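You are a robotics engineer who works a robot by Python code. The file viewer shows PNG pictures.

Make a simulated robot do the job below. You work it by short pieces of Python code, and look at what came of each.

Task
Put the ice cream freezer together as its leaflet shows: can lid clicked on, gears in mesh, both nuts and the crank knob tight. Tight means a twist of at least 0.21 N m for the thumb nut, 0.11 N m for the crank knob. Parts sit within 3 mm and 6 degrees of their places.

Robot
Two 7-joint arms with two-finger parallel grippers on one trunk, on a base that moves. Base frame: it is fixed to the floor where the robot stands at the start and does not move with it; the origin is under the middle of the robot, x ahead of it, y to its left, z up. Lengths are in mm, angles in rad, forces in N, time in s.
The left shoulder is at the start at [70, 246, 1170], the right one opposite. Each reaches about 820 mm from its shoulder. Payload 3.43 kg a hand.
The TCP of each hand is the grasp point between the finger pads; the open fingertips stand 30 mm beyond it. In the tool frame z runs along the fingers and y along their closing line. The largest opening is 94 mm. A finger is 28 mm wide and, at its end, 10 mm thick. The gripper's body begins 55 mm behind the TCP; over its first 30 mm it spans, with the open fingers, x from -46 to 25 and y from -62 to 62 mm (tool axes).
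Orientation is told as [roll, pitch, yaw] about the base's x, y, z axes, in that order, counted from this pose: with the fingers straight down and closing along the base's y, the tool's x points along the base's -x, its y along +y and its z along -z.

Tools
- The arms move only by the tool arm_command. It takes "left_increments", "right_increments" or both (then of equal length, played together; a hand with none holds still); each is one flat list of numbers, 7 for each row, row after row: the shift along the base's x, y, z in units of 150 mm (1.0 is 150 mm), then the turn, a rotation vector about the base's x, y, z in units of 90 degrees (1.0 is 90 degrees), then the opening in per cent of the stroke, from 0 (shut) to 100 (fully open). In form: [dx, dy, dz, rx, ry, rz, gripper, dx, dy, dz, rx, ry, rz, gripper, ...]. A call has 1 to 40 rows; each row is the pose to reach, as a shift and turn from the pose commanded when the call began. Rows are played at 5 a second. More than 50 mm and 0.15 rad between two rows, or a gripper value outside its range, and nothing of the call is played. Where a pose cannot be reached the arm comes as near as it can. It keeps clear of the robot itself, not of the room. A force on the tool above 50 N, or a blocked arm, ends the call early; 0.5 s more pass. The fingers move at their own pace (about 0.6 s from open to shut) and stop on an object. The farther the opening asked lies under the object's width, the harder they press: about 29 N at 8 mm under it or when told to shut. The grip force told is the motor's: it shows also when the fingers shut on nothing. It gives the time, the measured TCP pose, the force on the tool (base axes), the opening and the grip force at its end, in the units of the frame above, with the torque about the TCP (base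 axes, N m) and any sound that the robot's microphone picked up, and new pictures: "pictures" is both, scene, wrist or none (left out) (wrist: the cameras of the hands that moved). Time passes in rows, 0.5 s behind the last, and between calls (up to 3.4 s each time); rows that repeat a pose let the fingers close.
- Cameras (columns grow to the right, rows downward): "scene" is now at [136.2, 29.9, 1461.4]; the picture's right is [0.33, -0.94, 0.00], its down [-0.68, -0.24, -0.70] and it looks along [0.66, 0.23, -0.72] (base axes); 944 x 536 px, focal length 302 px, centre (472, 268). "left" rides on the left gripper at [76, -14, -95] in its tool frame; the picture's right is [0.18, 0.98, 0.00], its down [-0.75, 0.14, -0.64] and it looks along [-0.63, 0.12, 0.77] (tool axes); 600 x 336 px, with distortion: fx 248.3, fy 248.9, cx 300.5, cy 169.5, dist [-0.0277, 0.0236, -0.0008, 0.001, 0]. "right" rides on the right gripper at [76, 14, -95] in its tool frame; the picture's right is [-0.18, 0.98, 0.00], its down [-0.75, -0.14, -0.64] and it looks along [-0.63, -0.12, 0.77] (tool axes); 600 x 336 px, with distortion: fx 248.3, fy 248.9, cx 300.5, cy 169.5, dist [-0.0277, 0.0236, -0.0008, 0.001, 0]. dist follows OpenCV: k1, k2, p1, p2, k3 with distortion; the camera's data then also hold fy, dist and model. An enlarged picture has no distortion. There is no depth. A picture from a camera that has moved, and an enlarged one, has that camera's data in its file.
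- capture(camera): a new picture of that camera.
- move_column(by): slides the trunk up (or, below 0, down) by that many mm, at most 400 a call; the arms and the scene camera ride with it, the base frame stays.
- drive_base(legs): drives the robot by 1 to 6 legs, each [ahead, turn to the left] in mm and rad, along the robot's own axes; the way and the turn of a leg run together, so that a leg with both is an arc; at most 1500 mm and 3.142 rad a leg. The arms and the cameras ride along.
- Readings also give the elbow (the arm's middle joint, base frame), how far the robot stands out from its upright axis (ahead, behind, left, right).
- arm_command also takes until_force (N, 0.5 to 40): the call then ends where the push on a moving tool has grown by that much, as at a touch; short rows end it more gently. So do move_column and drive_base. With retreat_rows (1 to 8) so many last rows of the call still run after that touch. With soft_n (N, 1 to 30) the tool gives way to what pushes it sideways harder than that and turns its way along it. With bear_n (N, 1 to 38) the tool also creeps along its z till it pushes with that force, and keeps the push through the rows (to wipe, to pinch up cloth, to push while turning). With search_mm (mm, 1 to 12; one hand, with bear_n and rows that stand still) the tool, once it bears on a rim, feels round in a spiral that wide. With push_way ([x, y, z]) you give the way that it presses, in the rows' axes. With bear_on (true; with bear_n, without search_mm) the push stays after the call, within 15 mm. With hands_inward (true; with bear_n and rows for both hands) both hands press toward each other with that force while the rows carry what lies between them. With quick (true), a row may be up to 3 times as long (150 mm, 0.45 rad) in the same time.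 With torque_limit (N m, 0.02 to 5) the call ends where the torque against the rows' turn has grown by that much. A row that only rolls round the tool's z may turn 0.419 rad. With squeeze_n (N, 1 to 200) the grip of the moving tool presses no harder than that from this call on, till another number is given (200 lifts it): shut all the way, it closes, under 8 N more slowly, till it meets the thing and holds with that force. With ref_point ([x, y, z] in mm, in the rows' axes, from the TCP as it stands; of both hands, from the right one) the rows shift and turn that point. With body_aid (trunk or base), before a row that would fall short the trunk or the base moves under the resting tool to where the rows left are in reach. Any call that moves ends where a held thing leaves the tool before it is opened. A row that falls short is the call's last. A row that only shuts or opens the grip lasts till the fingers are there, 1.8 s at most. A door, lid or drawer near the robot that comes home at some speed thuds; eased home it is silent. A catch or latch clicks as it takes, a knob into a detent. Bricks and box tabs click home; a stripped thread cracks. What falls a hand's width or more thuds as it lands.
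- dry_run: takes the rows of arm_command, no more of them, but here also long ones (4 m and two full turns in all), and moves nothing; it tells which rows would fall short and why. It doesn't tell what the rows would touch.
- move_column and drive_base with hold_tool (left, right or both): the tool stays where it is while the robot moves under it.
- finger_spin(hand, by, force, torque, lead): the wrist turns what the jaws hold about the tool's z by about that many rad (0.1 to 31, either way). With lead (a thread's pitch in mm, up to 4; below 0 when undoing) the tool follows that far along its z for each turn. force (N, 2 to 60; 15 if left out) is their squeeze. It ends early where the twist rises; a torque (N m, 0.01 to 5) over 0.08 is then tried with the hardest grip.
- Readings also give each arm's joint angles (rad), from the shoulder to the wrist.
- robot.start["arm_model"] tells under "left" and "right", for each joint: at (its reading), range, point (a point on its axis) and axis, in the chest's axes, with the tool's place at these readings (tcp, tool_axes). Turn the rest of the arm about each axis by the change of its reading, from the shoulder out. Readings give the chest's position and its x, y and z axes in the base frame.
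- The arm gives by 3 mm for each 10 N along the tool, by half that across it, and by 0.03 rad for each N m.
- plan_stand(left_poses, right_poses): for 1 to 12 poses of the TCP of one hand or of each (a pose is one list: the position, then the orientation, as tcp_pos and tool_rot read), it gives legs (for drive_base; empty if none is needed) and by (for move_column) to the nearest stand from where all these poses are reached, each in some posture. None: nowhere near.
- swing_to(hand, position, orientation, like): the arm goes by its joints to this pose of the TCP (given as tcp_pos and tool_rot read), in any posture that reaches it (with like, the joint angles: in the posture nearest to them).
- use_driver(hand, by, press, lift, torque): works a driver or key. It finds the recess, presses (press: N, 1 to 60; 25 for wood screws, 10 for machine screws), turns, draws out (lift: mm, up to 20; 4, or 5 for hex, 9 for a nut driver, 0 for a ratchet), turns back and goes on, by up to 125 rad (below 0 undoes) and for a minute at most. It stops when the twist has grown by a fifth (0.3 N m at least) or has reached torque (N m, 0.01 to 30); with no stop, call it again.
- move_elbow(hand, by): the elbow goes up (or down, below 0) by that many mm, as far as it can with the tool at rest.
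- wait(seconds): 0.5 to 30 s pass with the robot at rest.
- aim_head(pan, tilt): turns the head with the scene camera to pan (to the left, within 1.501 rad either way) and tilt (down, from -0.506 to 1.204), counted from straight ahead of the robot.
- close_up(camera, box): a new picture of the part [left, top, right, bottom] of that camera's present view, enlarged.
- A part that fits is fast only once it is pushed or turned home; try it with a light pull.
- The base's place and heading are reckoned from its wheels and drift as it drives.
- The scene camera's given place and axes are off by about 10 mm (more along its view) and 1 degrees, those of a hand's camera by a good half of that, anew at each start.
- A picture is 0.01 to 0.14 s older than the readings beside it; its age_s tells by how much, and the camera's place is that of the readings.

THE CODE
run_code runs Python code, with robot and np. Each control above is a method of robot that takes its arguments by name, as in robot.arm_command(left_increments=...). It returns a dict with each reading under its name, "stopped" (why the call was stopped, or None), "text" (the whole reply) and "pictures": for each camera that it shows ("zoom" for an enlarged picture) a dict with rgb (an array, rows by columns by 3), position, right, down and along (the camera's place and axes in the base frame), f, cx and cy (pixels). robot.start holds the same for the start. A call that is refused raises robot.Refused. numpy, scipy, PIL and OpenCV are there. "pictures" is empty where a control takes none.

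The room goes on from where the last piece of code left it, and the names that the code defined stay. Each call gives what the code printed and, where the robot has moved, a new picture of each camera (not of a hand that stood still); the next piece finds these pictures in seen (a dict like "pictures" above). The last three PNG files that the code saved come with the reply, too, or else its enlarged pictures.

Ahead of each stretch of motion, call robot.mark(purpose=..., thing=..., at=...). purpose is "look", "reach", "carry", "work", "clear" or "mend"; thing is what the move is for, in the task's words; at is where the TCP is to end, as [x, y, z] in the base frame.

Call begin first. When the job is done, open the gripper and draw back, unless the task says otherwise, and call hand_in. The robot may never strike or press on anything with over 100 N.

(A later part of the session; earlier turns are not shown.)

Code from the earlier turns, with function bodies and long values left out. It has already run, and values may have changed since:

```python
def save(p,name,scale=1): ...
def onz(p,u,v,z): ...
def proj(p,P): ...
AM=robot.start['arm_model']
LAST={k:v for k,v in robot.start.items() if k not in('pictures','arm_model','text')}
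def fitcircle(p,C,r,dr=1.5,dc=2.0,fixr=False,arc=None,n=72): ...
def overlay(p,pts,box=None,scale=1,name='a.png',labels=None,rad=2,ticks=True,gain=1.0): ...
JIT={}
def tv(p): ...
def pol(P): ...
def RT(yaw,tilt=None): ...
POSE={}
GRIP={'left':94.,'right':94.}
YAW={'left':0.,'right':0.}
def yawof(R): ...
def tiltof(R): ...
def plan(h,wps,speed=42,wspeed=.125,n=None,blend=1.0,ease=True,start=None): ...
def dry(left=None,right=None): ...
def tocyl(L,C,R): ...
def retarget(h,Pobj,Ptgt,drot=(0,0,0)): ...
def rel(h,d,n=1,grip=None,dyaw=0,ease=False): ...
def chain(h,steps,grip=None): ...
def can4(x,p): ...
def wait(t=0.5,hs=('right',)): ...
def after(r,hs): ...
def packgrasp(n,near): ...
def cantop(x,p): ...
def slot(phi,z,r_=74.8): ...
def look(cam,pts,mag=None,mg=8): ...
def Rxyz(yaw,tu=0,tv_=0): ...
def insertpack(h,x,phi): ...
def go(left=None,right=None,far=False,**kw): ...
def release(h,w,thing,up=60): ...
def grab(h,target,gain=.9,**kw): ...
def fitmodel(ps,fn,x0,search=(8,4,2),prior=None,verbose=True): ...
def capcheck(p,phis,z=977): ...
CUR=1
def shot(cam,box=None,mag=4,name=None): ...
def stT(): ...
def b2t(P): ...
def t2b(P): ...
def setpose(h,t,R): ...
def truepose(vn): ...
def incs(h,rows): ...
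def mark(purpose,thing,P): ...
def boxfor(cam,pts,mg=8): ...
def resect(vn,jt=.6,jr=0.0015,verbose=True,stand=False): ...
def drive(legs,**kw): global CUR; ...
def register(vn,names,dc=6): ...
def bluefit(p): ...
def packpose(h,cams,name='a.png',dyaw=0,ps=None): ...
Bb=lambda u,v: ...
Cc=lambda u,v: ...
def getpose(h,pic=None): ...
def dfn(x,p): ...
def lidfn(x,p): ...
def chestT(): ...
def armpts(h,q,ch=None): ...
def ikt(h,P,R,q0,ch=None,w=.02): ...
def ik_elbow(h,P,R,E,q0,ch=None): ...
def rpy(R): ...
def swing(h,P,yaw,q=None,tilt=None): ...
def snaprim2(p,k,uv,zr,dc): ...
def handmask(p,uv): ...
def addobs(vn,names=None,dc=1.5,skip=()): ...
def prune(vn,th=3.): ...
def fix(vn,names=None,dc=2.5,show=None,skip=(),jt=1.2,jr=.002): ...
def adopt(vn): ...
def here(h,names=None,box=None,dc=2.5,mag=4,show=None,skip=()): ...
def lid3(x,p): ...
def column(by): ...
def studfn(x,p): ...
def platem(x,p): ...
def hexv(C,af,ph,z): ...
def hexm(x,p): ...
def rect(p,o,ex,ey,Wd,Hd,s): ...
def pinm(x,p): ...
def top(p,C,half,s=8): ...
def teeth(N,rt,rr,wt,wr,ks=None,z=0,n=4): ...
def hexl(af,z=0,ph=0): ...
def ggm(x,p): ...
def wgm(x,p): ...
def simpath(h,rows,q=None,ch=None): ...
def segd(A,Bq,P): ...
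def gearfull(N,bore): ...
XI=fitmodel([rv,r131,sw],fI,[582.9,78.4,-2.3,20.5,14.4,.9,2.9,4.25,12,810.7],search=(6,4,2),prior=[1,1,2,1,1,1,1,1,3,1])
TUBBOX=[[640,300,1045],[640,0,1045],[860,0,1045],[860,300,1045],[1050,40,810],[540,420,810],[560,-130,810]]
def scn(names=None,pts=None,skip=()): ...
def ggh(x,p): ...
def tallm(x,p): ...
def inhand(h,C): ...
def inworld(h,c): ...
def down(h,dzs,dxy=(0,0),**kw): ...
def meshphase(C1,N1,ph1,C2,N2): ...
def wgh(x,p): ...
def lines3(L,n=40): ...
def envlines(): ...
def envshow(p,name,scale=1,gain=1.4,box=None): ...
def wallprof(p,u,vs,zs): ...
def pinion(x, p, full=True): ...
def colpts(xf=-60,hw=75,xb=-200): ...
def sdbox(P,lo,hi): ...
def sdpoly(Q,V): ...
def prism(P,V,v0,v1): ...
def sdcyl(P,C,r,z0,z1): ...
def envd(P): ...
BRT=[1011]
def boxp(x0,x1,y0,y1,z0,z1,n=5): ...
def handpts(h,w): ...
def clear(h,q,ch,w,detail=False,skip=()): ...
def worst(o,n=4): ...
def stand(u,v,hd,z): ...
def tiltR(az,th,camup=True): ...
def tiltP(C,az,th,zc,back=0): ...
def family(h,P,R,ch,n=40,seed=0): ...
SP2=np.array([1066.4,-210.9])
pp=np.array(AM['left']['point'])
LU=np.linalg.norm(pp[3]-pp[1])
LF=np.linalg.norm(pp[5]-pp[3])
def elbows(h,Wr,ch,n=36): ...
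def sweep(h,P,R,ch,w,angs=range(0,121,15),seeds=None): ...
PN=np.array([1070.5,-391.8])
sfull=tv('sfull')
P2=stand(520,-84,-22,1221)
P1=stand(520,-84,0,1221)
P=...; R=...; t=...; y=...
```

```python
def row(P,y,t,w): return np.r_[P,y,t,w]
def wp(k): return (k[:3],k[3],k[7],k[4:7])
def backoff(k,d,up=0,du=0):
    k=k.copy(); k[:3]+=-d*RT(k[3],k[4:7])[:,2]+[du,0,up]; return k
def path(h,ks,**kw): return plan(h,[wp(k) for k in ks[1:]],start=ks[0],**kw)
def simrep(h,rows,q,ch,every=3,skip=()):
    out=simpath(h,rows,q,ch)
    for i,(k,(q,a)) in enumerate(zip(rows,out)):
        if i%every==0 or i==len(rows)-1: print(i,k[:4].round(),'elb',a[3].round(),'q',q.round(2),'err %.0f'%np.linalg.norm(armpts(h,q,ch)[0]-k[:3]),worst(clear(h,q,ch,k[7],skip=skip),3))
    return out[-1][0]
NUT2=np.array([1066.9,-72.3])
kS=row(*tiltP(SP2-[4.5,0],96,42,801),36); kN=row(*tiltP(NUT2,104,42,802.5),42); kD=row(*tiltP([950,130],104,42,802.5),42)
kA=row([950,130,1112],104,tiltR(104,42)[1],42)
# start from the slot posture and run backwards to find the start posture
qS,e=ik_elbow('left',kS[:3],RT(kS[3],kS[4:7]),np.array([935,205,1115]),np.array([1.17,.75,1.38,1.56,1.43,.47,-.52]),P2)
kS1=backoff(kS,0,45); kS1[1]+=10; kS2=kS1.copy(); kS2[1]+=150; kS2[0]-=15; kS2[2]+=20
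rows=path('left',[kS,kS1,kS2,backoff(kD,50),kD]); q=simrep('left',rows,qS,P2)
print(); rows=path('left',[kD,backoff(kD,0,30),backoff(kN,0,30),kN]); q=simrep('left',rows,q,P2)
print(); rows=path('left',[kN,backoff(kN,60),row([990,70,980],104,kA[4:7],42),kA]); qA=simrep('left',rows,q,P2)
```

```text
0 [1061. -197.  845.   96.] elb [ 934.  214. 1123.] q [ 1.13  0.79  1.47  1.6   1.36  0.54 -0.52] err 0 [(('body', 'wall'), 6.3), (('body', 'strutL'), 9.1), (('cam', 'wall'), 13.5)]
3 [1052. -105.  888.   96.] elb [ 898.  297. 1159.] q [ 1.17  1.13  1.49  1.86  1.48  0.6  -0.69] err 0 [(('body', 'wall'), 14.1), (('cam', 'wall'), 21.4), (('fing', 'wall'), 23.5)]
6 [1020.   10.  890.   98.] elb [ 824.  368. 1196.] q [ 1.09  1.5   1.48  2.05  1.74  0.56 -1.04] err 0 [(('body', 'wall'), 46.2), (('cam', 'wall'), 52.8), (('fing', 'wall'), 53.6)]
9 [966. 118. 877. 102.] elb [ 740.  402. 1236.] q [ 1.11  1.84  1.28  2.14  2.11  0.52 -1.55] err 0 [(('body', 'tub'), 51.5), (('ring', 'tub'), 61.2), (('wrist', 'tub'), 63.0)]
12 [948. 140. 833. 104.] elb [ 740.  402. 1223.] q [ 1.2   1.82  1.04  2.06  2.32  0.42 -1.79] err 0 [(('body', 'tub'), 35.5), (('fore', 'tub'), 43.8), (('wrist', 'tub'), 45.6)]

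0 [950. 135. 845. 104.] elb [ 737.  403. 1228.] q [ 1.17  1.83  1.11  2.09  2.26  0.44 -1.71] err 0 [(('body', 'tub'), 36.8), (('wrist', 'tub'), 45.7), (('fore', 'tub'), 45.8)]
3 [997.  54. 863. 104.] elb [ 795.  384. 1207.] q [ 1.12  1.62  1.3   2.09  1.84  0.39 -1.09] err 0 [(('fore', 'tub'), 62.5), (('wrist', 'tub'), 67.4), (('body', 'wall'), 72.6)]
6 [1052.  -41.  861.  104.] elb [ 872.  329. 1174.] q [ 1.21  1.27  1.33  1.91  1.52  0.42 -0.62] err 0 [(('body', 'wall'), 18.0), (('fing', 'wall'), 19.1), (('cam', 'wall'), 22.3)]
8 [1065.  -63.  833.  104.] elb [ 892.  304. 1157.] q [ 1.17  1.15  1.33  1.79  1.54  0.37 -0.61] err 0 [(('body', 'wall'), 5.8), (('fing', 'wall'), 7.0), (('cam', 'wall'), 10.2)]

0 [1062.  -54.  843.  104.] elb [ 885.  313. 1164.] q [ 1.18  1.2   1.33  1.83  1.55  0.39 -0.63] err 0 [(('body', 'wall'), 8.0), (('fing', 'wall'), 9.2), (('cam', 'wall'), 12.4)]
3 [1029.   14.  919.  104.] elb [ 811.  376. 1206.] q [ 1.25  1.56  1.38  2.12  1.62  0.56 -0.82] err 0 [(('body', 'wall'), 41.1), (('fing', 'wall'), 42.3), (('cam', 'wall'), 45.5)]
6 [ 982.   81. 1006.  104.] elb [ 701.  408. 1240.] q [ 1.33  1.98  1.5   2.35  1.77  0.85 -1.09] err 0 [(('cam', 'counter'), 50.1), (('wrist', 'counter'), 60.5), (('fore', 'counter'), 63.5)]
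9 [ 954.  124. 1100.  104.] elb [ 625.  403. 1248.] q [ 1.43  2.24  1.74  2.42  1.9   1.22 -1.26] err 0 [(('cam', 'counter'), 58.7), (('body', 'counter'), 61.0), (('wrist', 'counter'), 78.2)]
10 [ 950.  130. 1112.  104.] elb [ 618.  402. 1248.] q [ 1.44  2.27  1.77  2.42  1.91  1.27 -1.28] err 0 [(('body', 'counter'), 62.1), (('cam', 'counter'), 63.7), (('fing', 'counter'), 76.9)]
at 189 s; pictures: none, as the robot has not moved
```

```python
print('cabinet',onz(sfull,800,135,900),onz(sfull,940,270,900),onz(sfull,448,262,100))
def pinP(C,az,th,zg=32,ax=21):
    y,t=tiltR(az,th); return np.array([C[0],C[1],C[2]+zg])-RT(y,t)@[0,0,ax],y,t
kP=row(*pinP([*PN,799],-100,55),38)
qP,e=ik_elbow('right',kP[:3],RT(kP[3],kP[4:7]),np.array([772,-547,1154]),np.array([1.28,.93,1.12,1.02,.17,-1.23,1.42]),P1)
def at(k,P,w=None): k=k.copy(); k[:3]=P; k[7]=k[7] if w is None else w; return k
kP1=backoff(kP,60); kP2=at(kP,[1010,-520,990]); kB=at(kP,[800,-450,1090])
rows=path('right',[kP,kP1,kP2,kB]); qB=simrep('right',rows,qP,P1,2)
# placing from stand R
for zc in(1221,1320):
  Rr=stand(435,-84,0,zc)
  for az in(-100,-125,-150):
    kT=row(*pinP([747.4,79,998.6],az,55),22); print(zc,az); q=qB
    rows=path('right',[at(kB,kB[:3]+[-85,0,zc-1221]),backoff(kT,0,80),kT]); simrep('right',rows,qB,Rr,100)
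```

```text
cabinet [ 1903.05 -1338.78   900.  ] [ 1496.   -1334.28   900.  ] [ 2688.29 -1367.51   100.  ]
0 [1066. -420.  851. -100.] elb [ 768. -551. 1158.] q [ 1.3   0.96  1.12  1.03  0.17 -1.26  1.44] err 0 [(('tips', 'wall'), 17.0), (('fing', 'strutR'), 19.4), (('tips', 'strutR'), 22.0)]
2 [1051. -466.  895. -100.] elb [ 742. -575. 1181.] q [ 1.4   1.09  1.11  1.09  0.14 -1.37  1.52] err 0 [(('tips', 'strutR'), 42.0), (('fing', 'strutR'), 50.0), (('cam', 'board'), 54.9)]
4 [1024. -502.  958. -100.] elb [ 696. -601. 1207.] q [ 1.56  1.29  1.11  1.24  0.05 -1.49  1.68] err 0 [(('fing', 'board'), 42.6), (('body', 'board'), 47.9), (('tips', 'board'), 53.5)]
6 [ 970. -507. 1009. -100.] elb [ 623. -619. 1213.] q [ 1.68  1.55  1.17  1.52 -0.1  -1.54  1.86] err 0 [(('tips', 'board'), -3.4), (('fing', 'board'), 11.3), (('body', 'board'), 62.1)]
8 [ 903. -484. 1041. -100.] elb [ 545. -618. 1207.] q [ 1.69  1.83  1.27  1.85 -0.21 -1.56  2.01] err 0 [(('tips', 'board'), 22.9), (('fing', 'board'), 26.7), (('tips', 'strutR'), 69.7)]
10 [ 835. -462. 1073. -100.] elb [ 474. -597. 1204.] q [ 1.67  2.09  1.39  2.11 -0.21 -1.64  2.13] err 0 [(('tips', 'board'), 97.1), (('fing', 'board'), 98.5), (('tips', 'strutR'), 114.8)]
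12 [ 800. -450. 1090. -100.] elb [ 438. -578. 1205.] q [ 1.65  2.22  1.45  2.23 -0.18 -1.69  2.18] err 0 [(('tips', 'board'), 136.1), (('fing', 'board'), 137.5), (('tips', 'strutR'), 147.6)]
1221 -100
0 [ 716. -436. 1091. -100.] elb [ 353. -578. 1204.] q [ 1.66  2.22  1.45  2.28 -0.2  -1.65  2.2 ] err 0 [(('tips', 'board'), 209.5), (('fing', 'board'), 210.9), (('tips', 'strutR'), 216.8)]
15 [ 744.   62. 1043. -100.] elb [ 731. -413. 1058.] q [0.92 0.39 1.81 2.24 0.46 1.15 0.03] err 0 [(('tips', 'tub'), 35.1), (('body', 'studs'), 40.3), (('fing', 'tub'), 46.6)]
1221 -125
0 [ 716. -436. 1091. -101.] elb [ 351. -577. 1204.] q [ 1.66  2.23  1.45  2.28 -0.21 -1.64  2.2 ] err 0 [(('tips', 'board'), 209.6), (('fing', 'board'), 211.2), (('tips', 'strutR'), 216.9)]
15 [ 738.   65. 1043. -125.] elb [ 715. -365. 1022.] q [ 0.8   0.22  1.74  2.3  -0.26  1.63  0.32] err 0 [(('tips', 'tub'), 35.1), (('body', 'studs'), 45.4), (('fing', 'tub'), 46.6)]
1221 -150
0 [ 715. -436. 1091. -101.] elb [ 350. -576. 1204.] q [ 1.66  2.24  1.45  2.29 -0.22 -1.63  2.21] err 0 [(('tips', 'board'), 209.6), (('fing', 'board'), 211.4), (('tips', 'strutR'), 216.9)]
15 [ 733.   70. 1043. -150.] elb [ 789. -281. 1185.] q [ 1.46 -0.07  1.39  2.18 -0.25  2.05  1.05] err 0 [(('tips', 'tub'), 35.1), (('fing', 'tub'), 46.6), (('body', 'bridge'), 51.0)]
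1320 -100
0 [ 716. -436. 1187. -100.] elb [ 353. -578. 1303.] q [ 1.66  2.22  1.44  2.28 -0.21 -1.64  2.19] err 0 [(('tips', 'board'), 257.9), (('fing', 'board'), 259.3), (('tips', 'strutR'), 267.1)]
15 [ 744.   62. 1043. -100.] elb [ 626. -403. 1066.] q [ 0.41  0.35  1.97  2.11  0.3   1.11 -0.37] err 0 [(('tips', 'tub'), 35.1), (('body', 'studs'), 40.3), (('fing', 'tub'), 46.6)]
1320 -125
0 [ 716. -436. 1187. -101.] elb [ 351. -577. 1303.] q [ 1.66  2.23  1.44  2.28 -0.22 -1.64  2.19] err 0 [(('tips', 'board'), 258.0), (('fing', 'board'), 259.6), (('tips', 'strutR'), 267.2)]
15 [ 738.   65. 1043. -125.] elb [ 547. -360. 1034.] q [ 0.11  0.2   1.97  2.17 -0.44  1.29 -0.05] err 0 [(('tips', 'tub'), 35.1), (('body', 'studs'), 45.4), (('fing', 'tub'), 46.6)]
1320 -150
0 [ 715. -436. 1187. -101.] elb [ 350. -576. 1303.] q [ 1.66  2.24  1.45  2.29 -0.22 -1.63  2.2 ] err 0 [(('tips', 'board'), 258.1), (('fing', 'board'), 259.8), (('tips', 'strutR'), 267.4)]
16 [ 733.   70. 1043. -150.] elb [ 651. -328. 1068.] q [ 0.53  0.1   1.56  2.05 -0.92  1.84  0.55] err 0 [(('tips', 'tub'), 35.1), (('fing', 'tub'), 46.6), (('body', 'bridge'), 51.0)]
at 189 s; pictures: none, as the robot has not moved
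```

```python
def rebase(k,ca,cb):
    """same pose relative to the robot, moved from stand ca to stand cb"""
    D=cb[1]@ca[1].T; k=k.copy(); k[:3]=cb[0]+D@(k[:3]-ca[0]); k[3]+=np.degrees(np.arctan2(D[1,0],D[0,0])); k[4:7]=D@k[4:7]; return k
def cur(h,w=None): P,R=POSE[h]; return np.r_[P,YAW[h],tiltof(R),GRIP[h] if w is None else w]
C0=chestT(); BRT[0]=1024
kB=at(kP,[830,-430,1100]); kB0=rebase(kB,P1,C0); print(kB0)
k0=cur('right',50); k1=at(k0,k0[:3]+[0,0,85]); k1[4:7]=0; k2=at(k1,[735,0,1120]); k2[4:7]=kB0[4:7]*.15
rows=path('right',[k0,k1,k2,kB0],blend=.6); qB=simrep('right',rows,np.array(LAST['right_joint angles']),C0,3); print()
kP2=at(kP,[1005,-540,1000])
rows=path('right',[kB,at(kP,[930,-510,1075]),kP2,kP1,kP]); qP=simrep('right',rows,qB,P1,2); print()
kA=row([955,125,1112],112,tiltR(112,42)[1],44); kA0=rebase(kA,P2,C0); print(kA0)
qA,e=ik_elbow('left',kA0[:3],RT(kA0[3],kA0[4:7]),armpts('left',qA,C0)[2][3],qA,C0); print(qA,e)
q0=np.array(LAST['left_joint angles'])
for s in np.linspace(0,1,9):
    q=q0+(qA-q0)*s; P,R,a=armpts('left',q,C0); print(P.round(),a[3].round(),worst(clear('left',q,C0,50),2))
```

```text
[ 672.39 -363.28 1100.73  -99.5    54.25   -9.08    0.     38.  ]
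0 [ 747.  113. 1047.  -82.] elb [ 707. -214. 1299.] q [ 1.87 -0.07  1.35  1.52  1.4   1.62 -0.65] err 0 [(('tips', 'tub'), 36.6), (('body', 'pin'), 41.7), (('fing', 'tub'), 56.5)]
3 [ 742.   69. 1119.  -82.] elb [ 700. -274. 1334.] q [ 1.98  0.14  1.45  1.71  1.45  1.68 -0.68] err 0 [(('tips', 'tub'), 107.6), (('body', 'pin'), 113.9), (('fing', 'tub'), 127.5)]
6 [ 727.  -49. 1117.  -85.] elb [ 659. -427. 1305.] q [ 1.93  0.7   1.48  2.18  1.42  1.52 -0.63] err 0 [(('tips', 'tub'), 137.3), (('fing', 'tub'), 156.2), (('body', 'pin'), 163.5)]
9 [ 706. -166. 1111.  -90.] elb [ 516. -543. 1244.] q [ 1.86  1.38  1.49  2.47  1.53  1.37 -0.88] err 0 [(('tips', 'tub'), 222.7), (('tips', 'board'), 224.0), (('fing', 'board'), 227.5)]
12 [ 686. -283. 1105.  -96.] elb [ 358. -546. 1200.] q [ 1.8   1.95  1.44  2.43  1.8   1.45 -1.47] err 0 [(('tips', 'board'), 240.3), (('fing', 'board'), 242.8), (('body', 'board'), 260.9)]
15 [ 672. -363. 1101.  -99.] elb [ 312. -529. 1190.] q [ 1.78  2.12  1.39  2.23  1.92  1.64 -1.84] err 0 [(('tips', 'board'), 251.9), (('fing', 'board'), 253.2), (('fing', 'strutR'), 260.4)]

0 [ 841. -439. 1097. -100.] elb [ 478. -597. 1191.] q [ 1.78  2.08  1.38  2.17  1.92  1.64 -1.86] err 0 [(('tips', 'board'), 104.5), (('fing', 'board'), 105.9), (('tips', 'strutR'), 115.0)]
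2 [ 894. -481. 1084. -100.] elb [ 531. -615. 1201.] q [ 1.78  1.88  1.33  1.9   1.94  1.67 -1.97] err 0 [(('tips', 'board'), 52.3), (('fing', 'board'), 54.3), (('tips', 'strutR'), 93.6)]
4 [ 954. -520. 1050. -100.] elb [ 600. -621. 1213.] q [ 1.74  1.64  1.24  1.57  2.03  1.67 -2.15] err 0 [(('tips', 'board'), 13.5), (('fing', 'board'), 30.0), (('body', 'board'), 86.2)]
6 [1007. -530.  991. -100.] elb [ 671. -609. 1212.] q [ 1.59  1.38  1.18  1.26  2.21  1.61 -2.32] err 0 [(('tips', 'board'), 33.8), (('fing', 'board'), 34.1), (('body', 'board'), 76.6)]
8 [1037. -491.  928. -100.] elb [ 717. -590. 1192.] q [ 1.43  1.2   1.18  1.15  2.38  1.45 -2.36] err 0 [(('body', 'board'), 49.4), (('cam', 'board'), 50.1), (('tips', 'strutR'), 60.7)]
10 [1061. -442.  868. -100.] elb [ 755. -562. 1161.] q [ 1.28  1.02  1.21  1.04  2.5   1.33 -2.39] err 0 [(('tips', 'strutR'), 29.7), (('fing', 'strutR'), 31.9), (('tips', 'wall'), 34.4)]
12 [1068. -409.  843. -100.] elb [ 767. -549. 1147.] q [ 1.23  0.94  1.22  1.02  2.55  1.24 -2.37] err 0 [(('tips', 'wall'), 14.0), (('fing', 'wall'), 14.6), (('fing', 'strutR'), 14.8)]

[ 681.28  339.55 1112.66  134.5   -29.96  -29.44    0.     44.  ]
[ 1.44  2.28  1.78  2.46  1.87  1.17 -1.08] 2.1475615155318386
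[ 790.  332. 1118.] [ 490.  441. 1409.] [(('tips', 'tub'), 126.2), (('fing', 'tub'), 143.8)]
[ 793.  194. 1119.] [ 509.  469. 1360.] [(('tips', 'tub'), 107.9), (('cam', 'bridge'), 111.0)]
[ 810.  127. 1177.] [ 510.  492. 1309.] [(('cam', 'studs'), 91.4), (('cam', 'bridge'), 95.4)]
[ 846.  140. 1231.] [ 491.  508. 1261.] [(('cam', 'bridge'), 126.0), (('cam', 'studs'), 132.4)]
[ 877.  205. 1241.] [ 456.  516. 1224.] [(('tips', 'counter'), 133.6), (('fing', 'counter'), 145.6)]
[ 878.  280. 1207.] [ 409.  517. 1201.] [(('tips', 'counter'), 137.0), (('body', 'studs'), 143.0)]
[ 838.  334. 1157.] [ 356.  508. 1198.] [(('body', 'bridge'), 121.8), (('body', 'studs'), 123.6)]
[ 767.  354. 1119.] [ 304.  490. 1214.] [(('tips', 'tub'), 121.6), (('body', 'bridge'), 121.7)]
[ 682.  341. 1113.] [ 260.  463. 1249.] [(('tips', 'tub'), 123.4), (('fing', 'tub'), 141.8)]
at 189 s; pictures: none, as the robot has not moved
```

```python
release('right',48,'idler gear',85)
rv=here('right',skip=('tpA','crank','sp2')); rIdle=rv
xI=fitmodel([rv],lambda x,p:tocyl(teeth(12,*XI[3:7],n=5),np.array([x[0],x[1],1010.5]),Rxyz(x[2])),[747.3,113,-7.6],search=(8,5,3),prior=[2,2,3])
kB=at(kP,[860,-455,1100]); kB0=rebase(kB,P1,C0); print(kB0)
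k0=cur('right'); k1=at(k0,k0[:3]+[0,0,85]); k1[4:7]=0; k2=at(k1,[775,-100,1122]); k2[4:7]=kB0[4:7]*.35; k2[3]=-88
RR=path('right',[k0,k1,k2,kB0],blend=.7); r=dry(right=RR); assert 'every row' in r['text']
mark('reach','pinion',kB0[:3])
r=go(right=RR,far=True)
sv=scn(); overlay(sv,[],[300,280,1300,640],1.5,'a.png')
```

```text
Traceback (most recent call last):
  File "code48", line 21, in release
    mark('clear',thing,POSE[h][0]+[0,0,up]); return go(**{h:chain(h,[([0,0,0],1,0,w)])})
    ~~~~^^^^^^^^^^^^^^^^^^^^^^^^^^^^^^^^^^^
  File "code55", line 26, in mark
    def mark(purpose,thing,P): robot.mark(purpose=purpose,thing=thing,at=[round(float(a),1) for a in t2b(P)])
                                                                                                     ~~~^^^
  File "code55", line 10, in t2b
    def t2b(P): Rs,ts=stT(); return Rs.T@(RW@np.array(P,float)-ts)
                      ~~~^^
  File "code55", line 8, in stT
    st=ST.get(CUR,np.zeros(3)) if CUR!=STAND else np.zeros(3); Rs=Rz(st[2]); return Rs,C0-Rs@C0+np.r_[st[:2],0]
                                                                                          ~~^~~
ValueError: setting an array element with a sequence. The requested array has an inhomogeneous shape after 2 dimensions. The detected shape was (2, 3) + inhomogeneous part.
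at 189 s; pictures: none, as the robot has not moved
```

```python
import linecache,re,types,dis
src={k:''.join(linecache.getlines(k)) for k in ['code%d'%i for i in range(1,150)] if linecache.getlines(k)}
for k,s in src.items():
    for l in s.split('\n'):
        if re.search(r'(^|[;\s])C0\s*=',l): print(k,l[:260])
me=[int(k[4:]) for k,s in src.items() if 'def platem' in s][0]; print('first of this context',me)
old=set()
def names(co):
    out={i.argval for i in dis.get_instructions(co) if i.opname=='LOAD_GLOBAL'}
    for c_ in co.co_consts:
        if isinstance(c_,types.CodeType): out|=names(c_)
    return out
use={}
for n,g in list(globals().items()):
    if isinstance(g,types.FunctionType) and g.__code__.co_filename.startswith('code') and int(g.__code__.co_filename[4:])<me:
        for a in names(g.__code__): use.setdefault(a,[]).append(n)
import ast
new=set()
for k,s in src.items():
    if int(k[4:])>=me-2:
        co=compile(s,'x','exec'); new|={i.argval for i in dis.get_instructions(co) if i.opname=='STORE_NAME'}
print({a:use[a] for a in new if a in use})
```

```text
code55 C0=np.array([500,250,0.])
code136 C0=chestT(); BRT[0]=1024
first of this context 102
{'TZ': ['can_fn', 'fn'], 'C0': ['stT'], 'GONE': ['addobs']}
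at 189 s; pictures: none, as the robot has not moved
```

```python
C0=np.array([500,250,0.]); CH0=chestT(); print(CH0[0])
release('right',48,'idler gear',85)
rv=here('right',skip=('tpA','crank','sp2')); rIdle=rv
xI=fitmodel([rv],lambda x,p:tocyl(teeth(12,*XI[3:7],n=5),np.array([x[0],x[1],1010.5]),Rxyz(x[2])),[747.3,113,-7.6],search=(8,5,3),prior=[2,2,3])
kB=at(kP,[860,-455,1100]); kB0=rebase(kB,P1,CH0); print(kB0)
k0=cur('right'); k1=at(k0,k0[:3]+[0,0,85]); k1[4:7]=0; k2=at(k1,[775,-100,1122]); k2[4:7]=kB0[4:7]*.35; k2[3]=-88
RR=path('right',[k0,k1,k2,kB0],blend=.7); r=dry(right=RR); assert 'every row' in r['text']
mark('reach','pinion',kB0[:3])
r=go(right=RR,far=True)
sv=scn(); overlay(sv,[],[300,280,1300,640],1.5,'a.png')
```

```text
[ 359.39  -19.99 1221.7 ]
right: P[ 747.41  113.64 1032.61] yaw -82.44 tilt[ 0.02 -0.17] w 48.1 gf 0.0 F[ 0.64 -0.57 -0.4 ] T[ 0.03 -0.01  0.02] q[ 1.84 -0.07  1.33  1.53  1.39  1.59 -0.63] elb[ 708. -212. 1293.]
t 189.1 chest z 1221.8 stopped:  left_mean force: [0.68, 0.0, -0.23] right_mean force: [0.17, 0.21, 0.69]
  lag right [ 0.16  0.23 -0.18] miss [ 0.16  0.23 -0.18]
r143 shift [ 0.95 -0.31 -0.99] rot deg [ 0.01 -0.02  0.04] stand [ 1.88 -0.89] -0.16 med 0.48 []
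  used ['nut1', 'rim2', 'rim3', 'rim4', 'rim13', 'rim14', 'rim15', 'nut2'] dropped []
right true TCP [ 747.45  113.67 1032.59] yaw -82.38 [ 0.08 -0.19]
[747.27 113.42  -7.59] med res 0.25 n 156
[ 702.6  -388.02 1100.74  -99.5    54.25   -9.08    0.     38.  ]
{'right': 16} every row is in reach
right: P[ 704.11 -387.93 1100.58] yaw -99.54 tilt[54.32 -9.  ] w 38.1 gf 0.0 F[-0.26  0.42 -0.7 ] T[ 0.02 -0.02  0.  ] q[ 1.78  2.    1.4   2.08  1.93  1.67 -1.89] elb[ 340. -542. 1192.]
t 192.9 chest z 1219.6 stopped: 
  lag right [ 1.51  0.09 -0.16] miss [ 1.51  0.09 -0.16]
s144 shift [ 0.01  0.   -0.16] rot deg [0. 0. 0.] stand [ 1.88 -0.89] -0.16 med 0.52 []
  used ['tpA', 'tpC', 'tpI', 'tpP', 'tpB', 'sp1', 'nut1', 'rim1', 'rim2', 'rim3', 'rim4', 'rim5', 'rim6', 'rim7', 'rim10', 'rim11', 'rim12', 'rim13', 'rim14', 'rim15', 'rim16'] dropped []
at 193 s; pictures: scene, right, a.png
```

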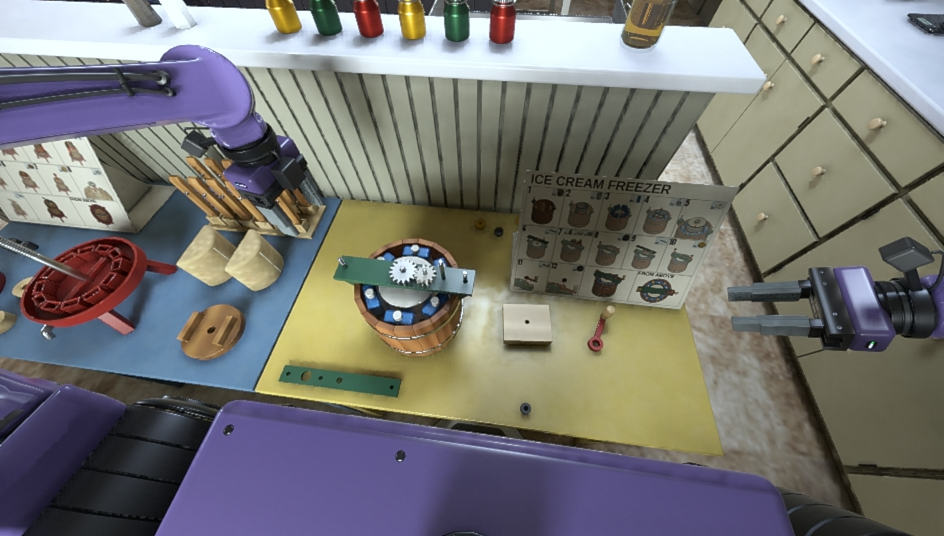

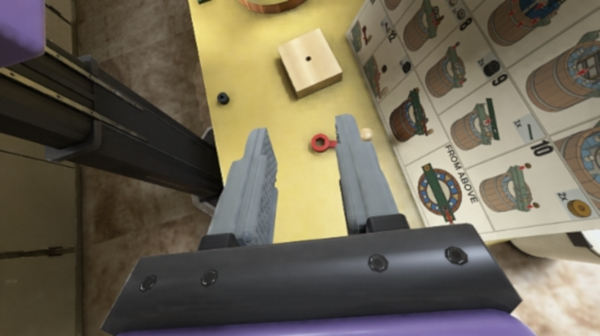

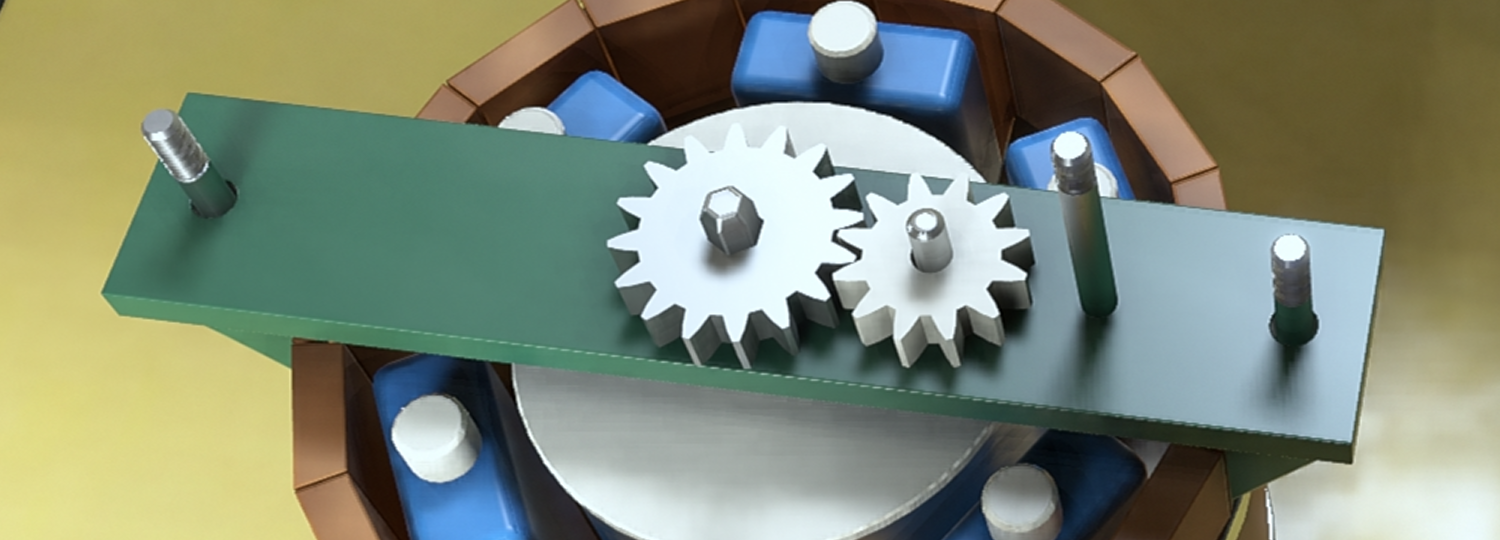

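```python
rv=here('right',box=[0,0,600,336],names=['sp1','crank'],mag=3); rcol=rv
P,R=POSE['right']
shand=shot('scene',[715,225,944,365],6,'shand'); JIT['shand']=JIT['s144']; shand=tv('shand')
def boxedges(x0,x1,y0,y1,z0,z1):
    L=[]
    for x in(x0,x1):
        for y in(y0,y1): L.append(((x,y,z0),(x,y,z1)))
        for z in(z0,z1): L.append(((x,y0,z),(x,y1,z)))
    for y in(y0,y1):
        for z in(z0,z1): L.append(((x0,y,z),(x1,y,z)))
    return lines3(L,14)
M=np.vstack([boxedges(-25,25,-49,49,-112,-55),boxedges(-14,14,19,29,10,30),boxedges(-14,14,-29,-19,10,30)])
overlay(shand,proj(shand,M@R.T+P),None,1,'a.png',rad=1.3)
ax=b2t([*LAST['robot x, y, heading'][:2],0]); C=CH0[1]
E=np.vstack([lines3([(ax+C@[-60,y,300],ax+C@[-60,y,1100]) for y in(-95,95)],33),lines3([(ax+C@[-60,-95,z],ax+C@[-60,95,z]) for z in(760,800)],20),lines3([(ax+C@[115,-170,z],ax+C@[115,170,z]) for z in(1031,)],30)])
ok=(E-rv['position'])@rv['along']>30; overlay(rv,proj(rv,E[ok]),[0,0,800,800],1.3,'b.png',gain=1.8)
```

```text
r145 shift [-0.3  -0.69 -0.62] rot deg [-0.08  0.01  0.02] stand [ 1.88 -0.89] -0.16 med 0.31 []
  used ['sp1', 'crank'] dropped []
right true TCP [ 703.11 -389.06 1101.35] yaw -99.53 [54.26 -8.99]
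at 193 s; pictures: a.png, b.png
```

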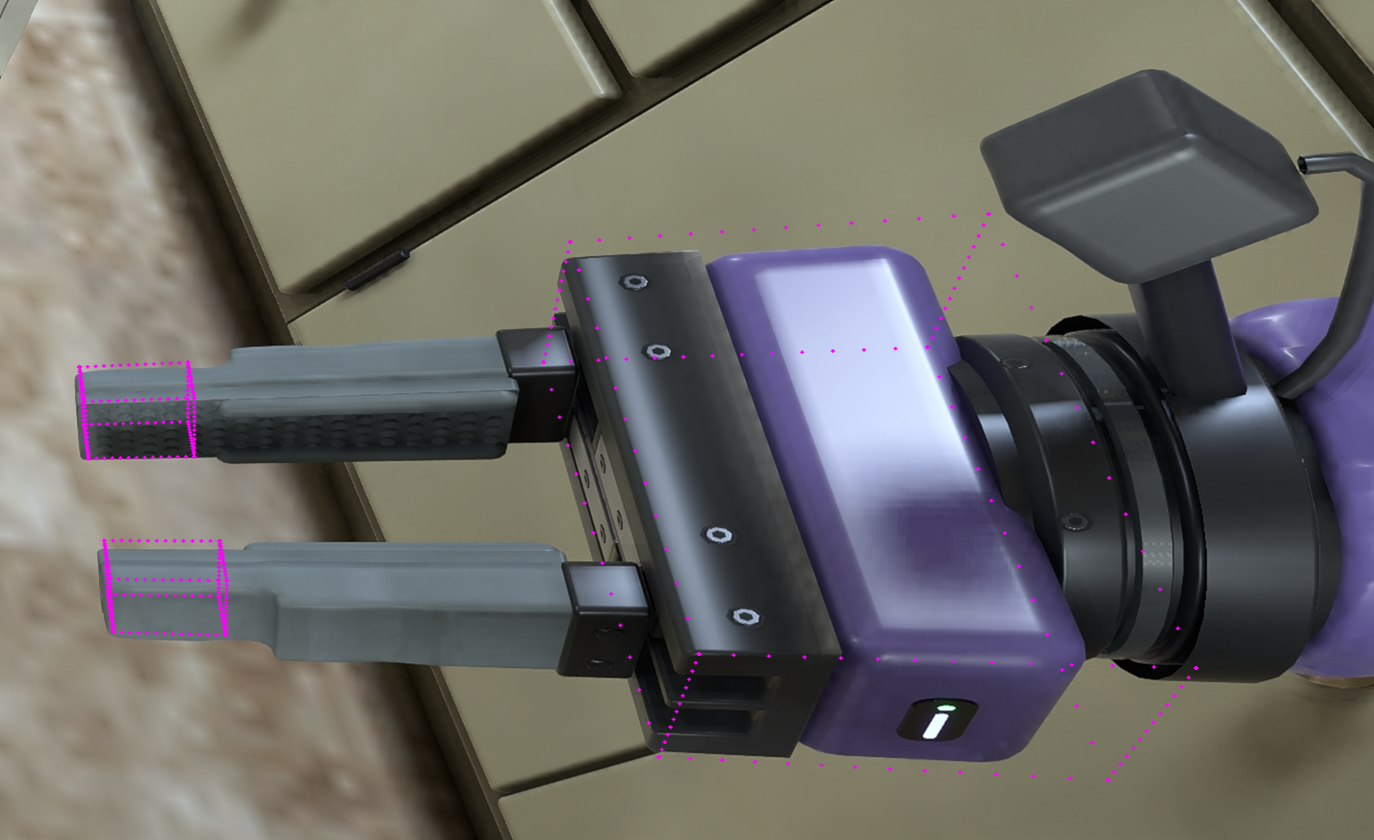

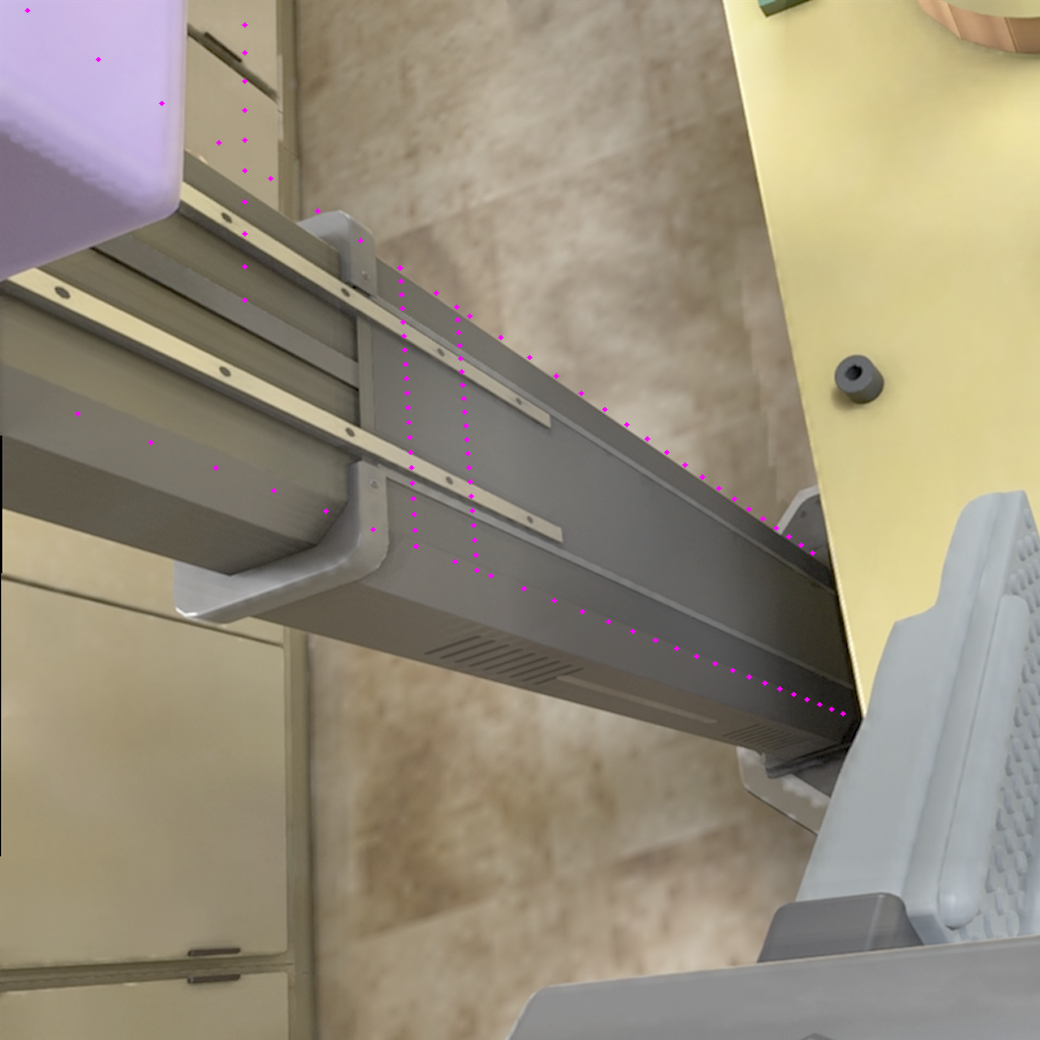

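```python
kA=row([965,150,1112],98,tiltR(98,42)[1],44); kA0=rebase(kA,P2,CH0); print(kA0)
qA,e=ik_elbow('left',kA0[:3],RT(kA0[3],kA0[4:7]),np.array([290,490,1245]),qA,CH0); print(qA,e,armpts('left',qA,CH0)[2][3])
kN=row(*tiltP(NUT2,112,42,803.2),42); kD=row(*tiltP([975,110],108,42,803.2),42)
rows=path('left',[kA,at(kN,[990,70,980]),backoff(kN,60),kN]); q=simrep('left',rows,qA,P2,4)
rows=path('left',[kN,backoff(kN,0,30),backoff(kD,0,30),kD]); q=simrep('left',rows,q,P2,4)
rows=path('left',[kD,backoff(kD,50),kS2,kS1,kS]); q=simrep('left',rows,q,P2,4)
```

```text
[ 680.96  366.47 1112.66  120.5   -36.19  -21.32    0.     44.  ]
[ 1.46  2.2   1.75  2.29  1.9   1.4  -1.46] 0.002229669066354198 [ 280.77  477.52 1243.4 ]
0 [ 967.  143. 1100.   99.] elb [ 641.  406. 1242.] q [ 1.45  2.19  1.72  2.31  1.89  1.34 -1.42] err 0 [(('body', 'counter'), 43.0), (('cam', 'counter'), 44.2), (('wrist', 'counter'), 54.3)]
4 [994.  64. 976. 111.] elb [ 724.  405. 1233.] q [ 1.32  1.89  1.42  2.35  1.58  0.66 -0.76] err 0 [(('cam', 'counter'), 67.2), (('fing', 'wall'), 75.8), (('tips', 'wall'), 78.5)]
8 [1052.  -37.  865.  112.] elb [ 865.  335. 1176.] q [ 1.18  1.31  1.34  1.98  1.15  0.39 -0.15] err 0 [(('fing', 'wall'), 19.0), (('tips', 'wall'), 21.5), (('body', 'wall'), 23.1)]
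10 [1063.  -63.  834.  112.] elb [ 887.  308. 1155.] q [ 1.12  1.17  1.36  1.85  1.07  0.35 -0.05] err 0 [(('fing', 'wall'), 8.1), (('tips', 'wall'), 10.6), (('body', 'wall'), 12.2)]
0 [1061.  -58.  846.  112.] elb [ 883.  315. 1161.] q [ 1.15  1.2   1.36  1.89  1.09  0.37 -0.08] err 0 [(('fing', 'wall'), 10.4), (('tips', 'wall'), 12.9), (('body', 'wall'), 14.4)]
4 [1000.   62.  864.  109.] elb [ 789.  387. 1210.] q [ 1.14  1.64  1.27  2.11  1.73  0.33 -0.9 ] err 0 [(('fore', 'tub'), 57.9), (('wrist', 'tub'), 60.8), (('fing', 'wall'), 69.8)]
7 [972. 119. 834. 108.] elb [ 756.  398. 1213.] q [ 1.29  1.75  1.    2.05  2.2   0.35 -1.53] err 0 [(('fore', 'tub'), 45.1), (('body', 'tub'), 48.3), (('wrist', 'tub'), 48.8)]
0 [969. 128. 844. 108.] elb [ 743.  402. 1218.] q [ 1.28  1.8   1.03  2.08  2.17  0.39 -1.53] err 0 [(('body', 'tub'), 47.6), (('fore', 'tub'), 48.3), (('wrist', 'tub'), 50.1)]
4 [1014.   32.  887.  101.] elb [ 808.  377. 1204.] q [ 1.28  1.57  1.26  2.08  1.77  0.52 -1.05] err 0 [(('body', 'wall'), 53.7), (('fing', 'wall'), 59.0), (('cam', 'wall'), 59.3)]
8 [1053. -113.  887.   96.] elb [ 911.  286. 1177.] q [ 1.35  1.09  1.28  1.85  1.57  0.51 -0.66] err 0 [(('body', 'wall'), 13.4), (('cam', 'wall'), 20.7), (('fing', 'strutL'), 22.2)]
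12 [1061. -201.  831.   96.] elb [ 945.  198. 1139.] q [ 1.25  0.74  1.28  1.56  1.5   0.42 -0.51] err 0 [(('body', 'strutL'), 6.0), (('body', 'wall'), 6.2), (('cam', 'wall'), 13.5)]
at 193 s; pictures: none, as the robot has not moved
```

```python
qA,e=ik_elbow('left',kA0[:3],RT(kA0[3],kA0[4:7]),np.array([290,480,1205]),qA,CH0); print(qA,e,armpts('left',qA,CH0)[2][3])
mark('reach','thumb nut behind the leaflet',kA0[:3])
r=swing('left',kA0[:3],kA0[3],qA,kA0[4:7])
```

```text
[ 1.7   2.18  1.59  2.29  1.75  1.53 -1.43] 0.0007977739024466108 [ 284.32  479.87 1204.15]
left: P[ 682.02  365.89 1112.2 ] yaw 120.37 tilt[-36.14 -21.49] w 62.3 gf 0.1 F[ 0.14 -1.02  0.3 ] T[-0.    0.02 -0.04] q[ 1.77  2.18  1.54  2.29  1.71  1.56 -1.42] elb[ 285.  482. 1195.]
t 196.7 chest z 1223.7 stopped:
at 197 s; pictures: scene, left
```

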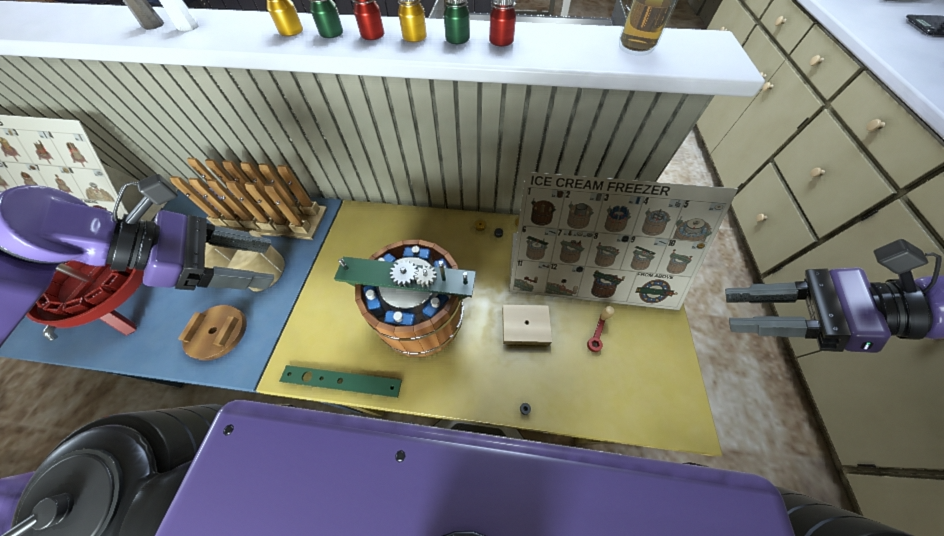

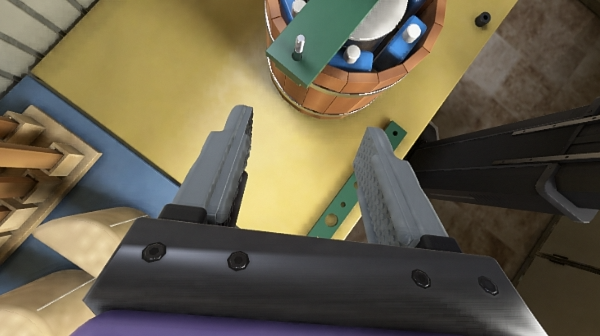

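```python
sv=scn(pts=TUBBOX+[[720,-300,810],[990,-477,1063]]); sref=sv
blk=fitcircle(sv,[757,-104,827],5,dr=1.5,dc=14); print('block hole',blk)
ax=b2t([*LAST['robot x, y, heading'][:2],0]); hd=np.degrees(np.arctan2(CH0[1][1,0],CH0[1][0,0])); d=np.array([520,-84])-ax[:2]; a=np.degrees(np.arctan2(d[1],d[0])); print(ax,hd,a,np.linalg.norm(d))
mark('reach','thumb nut behind the leaflet',kA[:3])
r=drive([[0,float(np.radians(a-hd))],[float(np.linalg.norm(d)),0]])
for h in POSE: YAW[h]=YAW[h]+(yawof(POSE[h][1])-YAW[h]+180)%360-180
print(YAW)
```

```text
s146 shift [-0.02 -0.02 -0.08] rot deg [ 0. -0.  0.] stand [ 1.88 -0.89] -0.16 med 0.41 []
  used ['tpA', 'tpC', 'tpI', 'tpP', 'tpB', 'sp1', 'crank', 'nut1', 'rim1', 'rim2', 'rim3', 'rim4', 'rim5', 'rim6', 'rim7', 'rim10', 'rim11', 'rim12', 'rim13', 'rim14', 'rim15', 'rim16'] dropped []
block hole (array([ 750.  , -102.64,  827.  ]), np.float64(5.444444444444445), np.float32(3.019868))
[359.29 -18.88   0.  ] 0.5001575481732828 -22.057122404559063 173.40563396304262
stopped None robot at [523.65 -85.94   0.  ] heading -22.6
left: P[ 972.28  141.53 1111.93] yaw 97.36 tilt[-41.65  -5.46] w 62.3 gf 0.1 F[ 0.91  0.4  -0.2 ] T[ 0.04 -0.01 -0.01] q[ 1.77  2.18  1.55  2.29  1.71  1.56 -1.43] elb[ 647.  406. 1193.]
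right: P[ 698.83 -561.69 1100.  ] yaw -122.50 tilt[ 46.39 -29.22] w 38.1 gf 0.2 F[-0.33 -0.3   0.9 ] T[0.04 0.01 0.04] q[ 1.77  2.    1.38  2.08  1.93  1.67 -1.89] elb[ 304. -561. 1197.]
{'left': np.float64(97.3615771473701), 'right': np.float64(-122.49597634029335)}
at 200 s; pictures: scene, right, left, 1244_zoom.png, 1245_zoom.png, 1246_zoom.png
```

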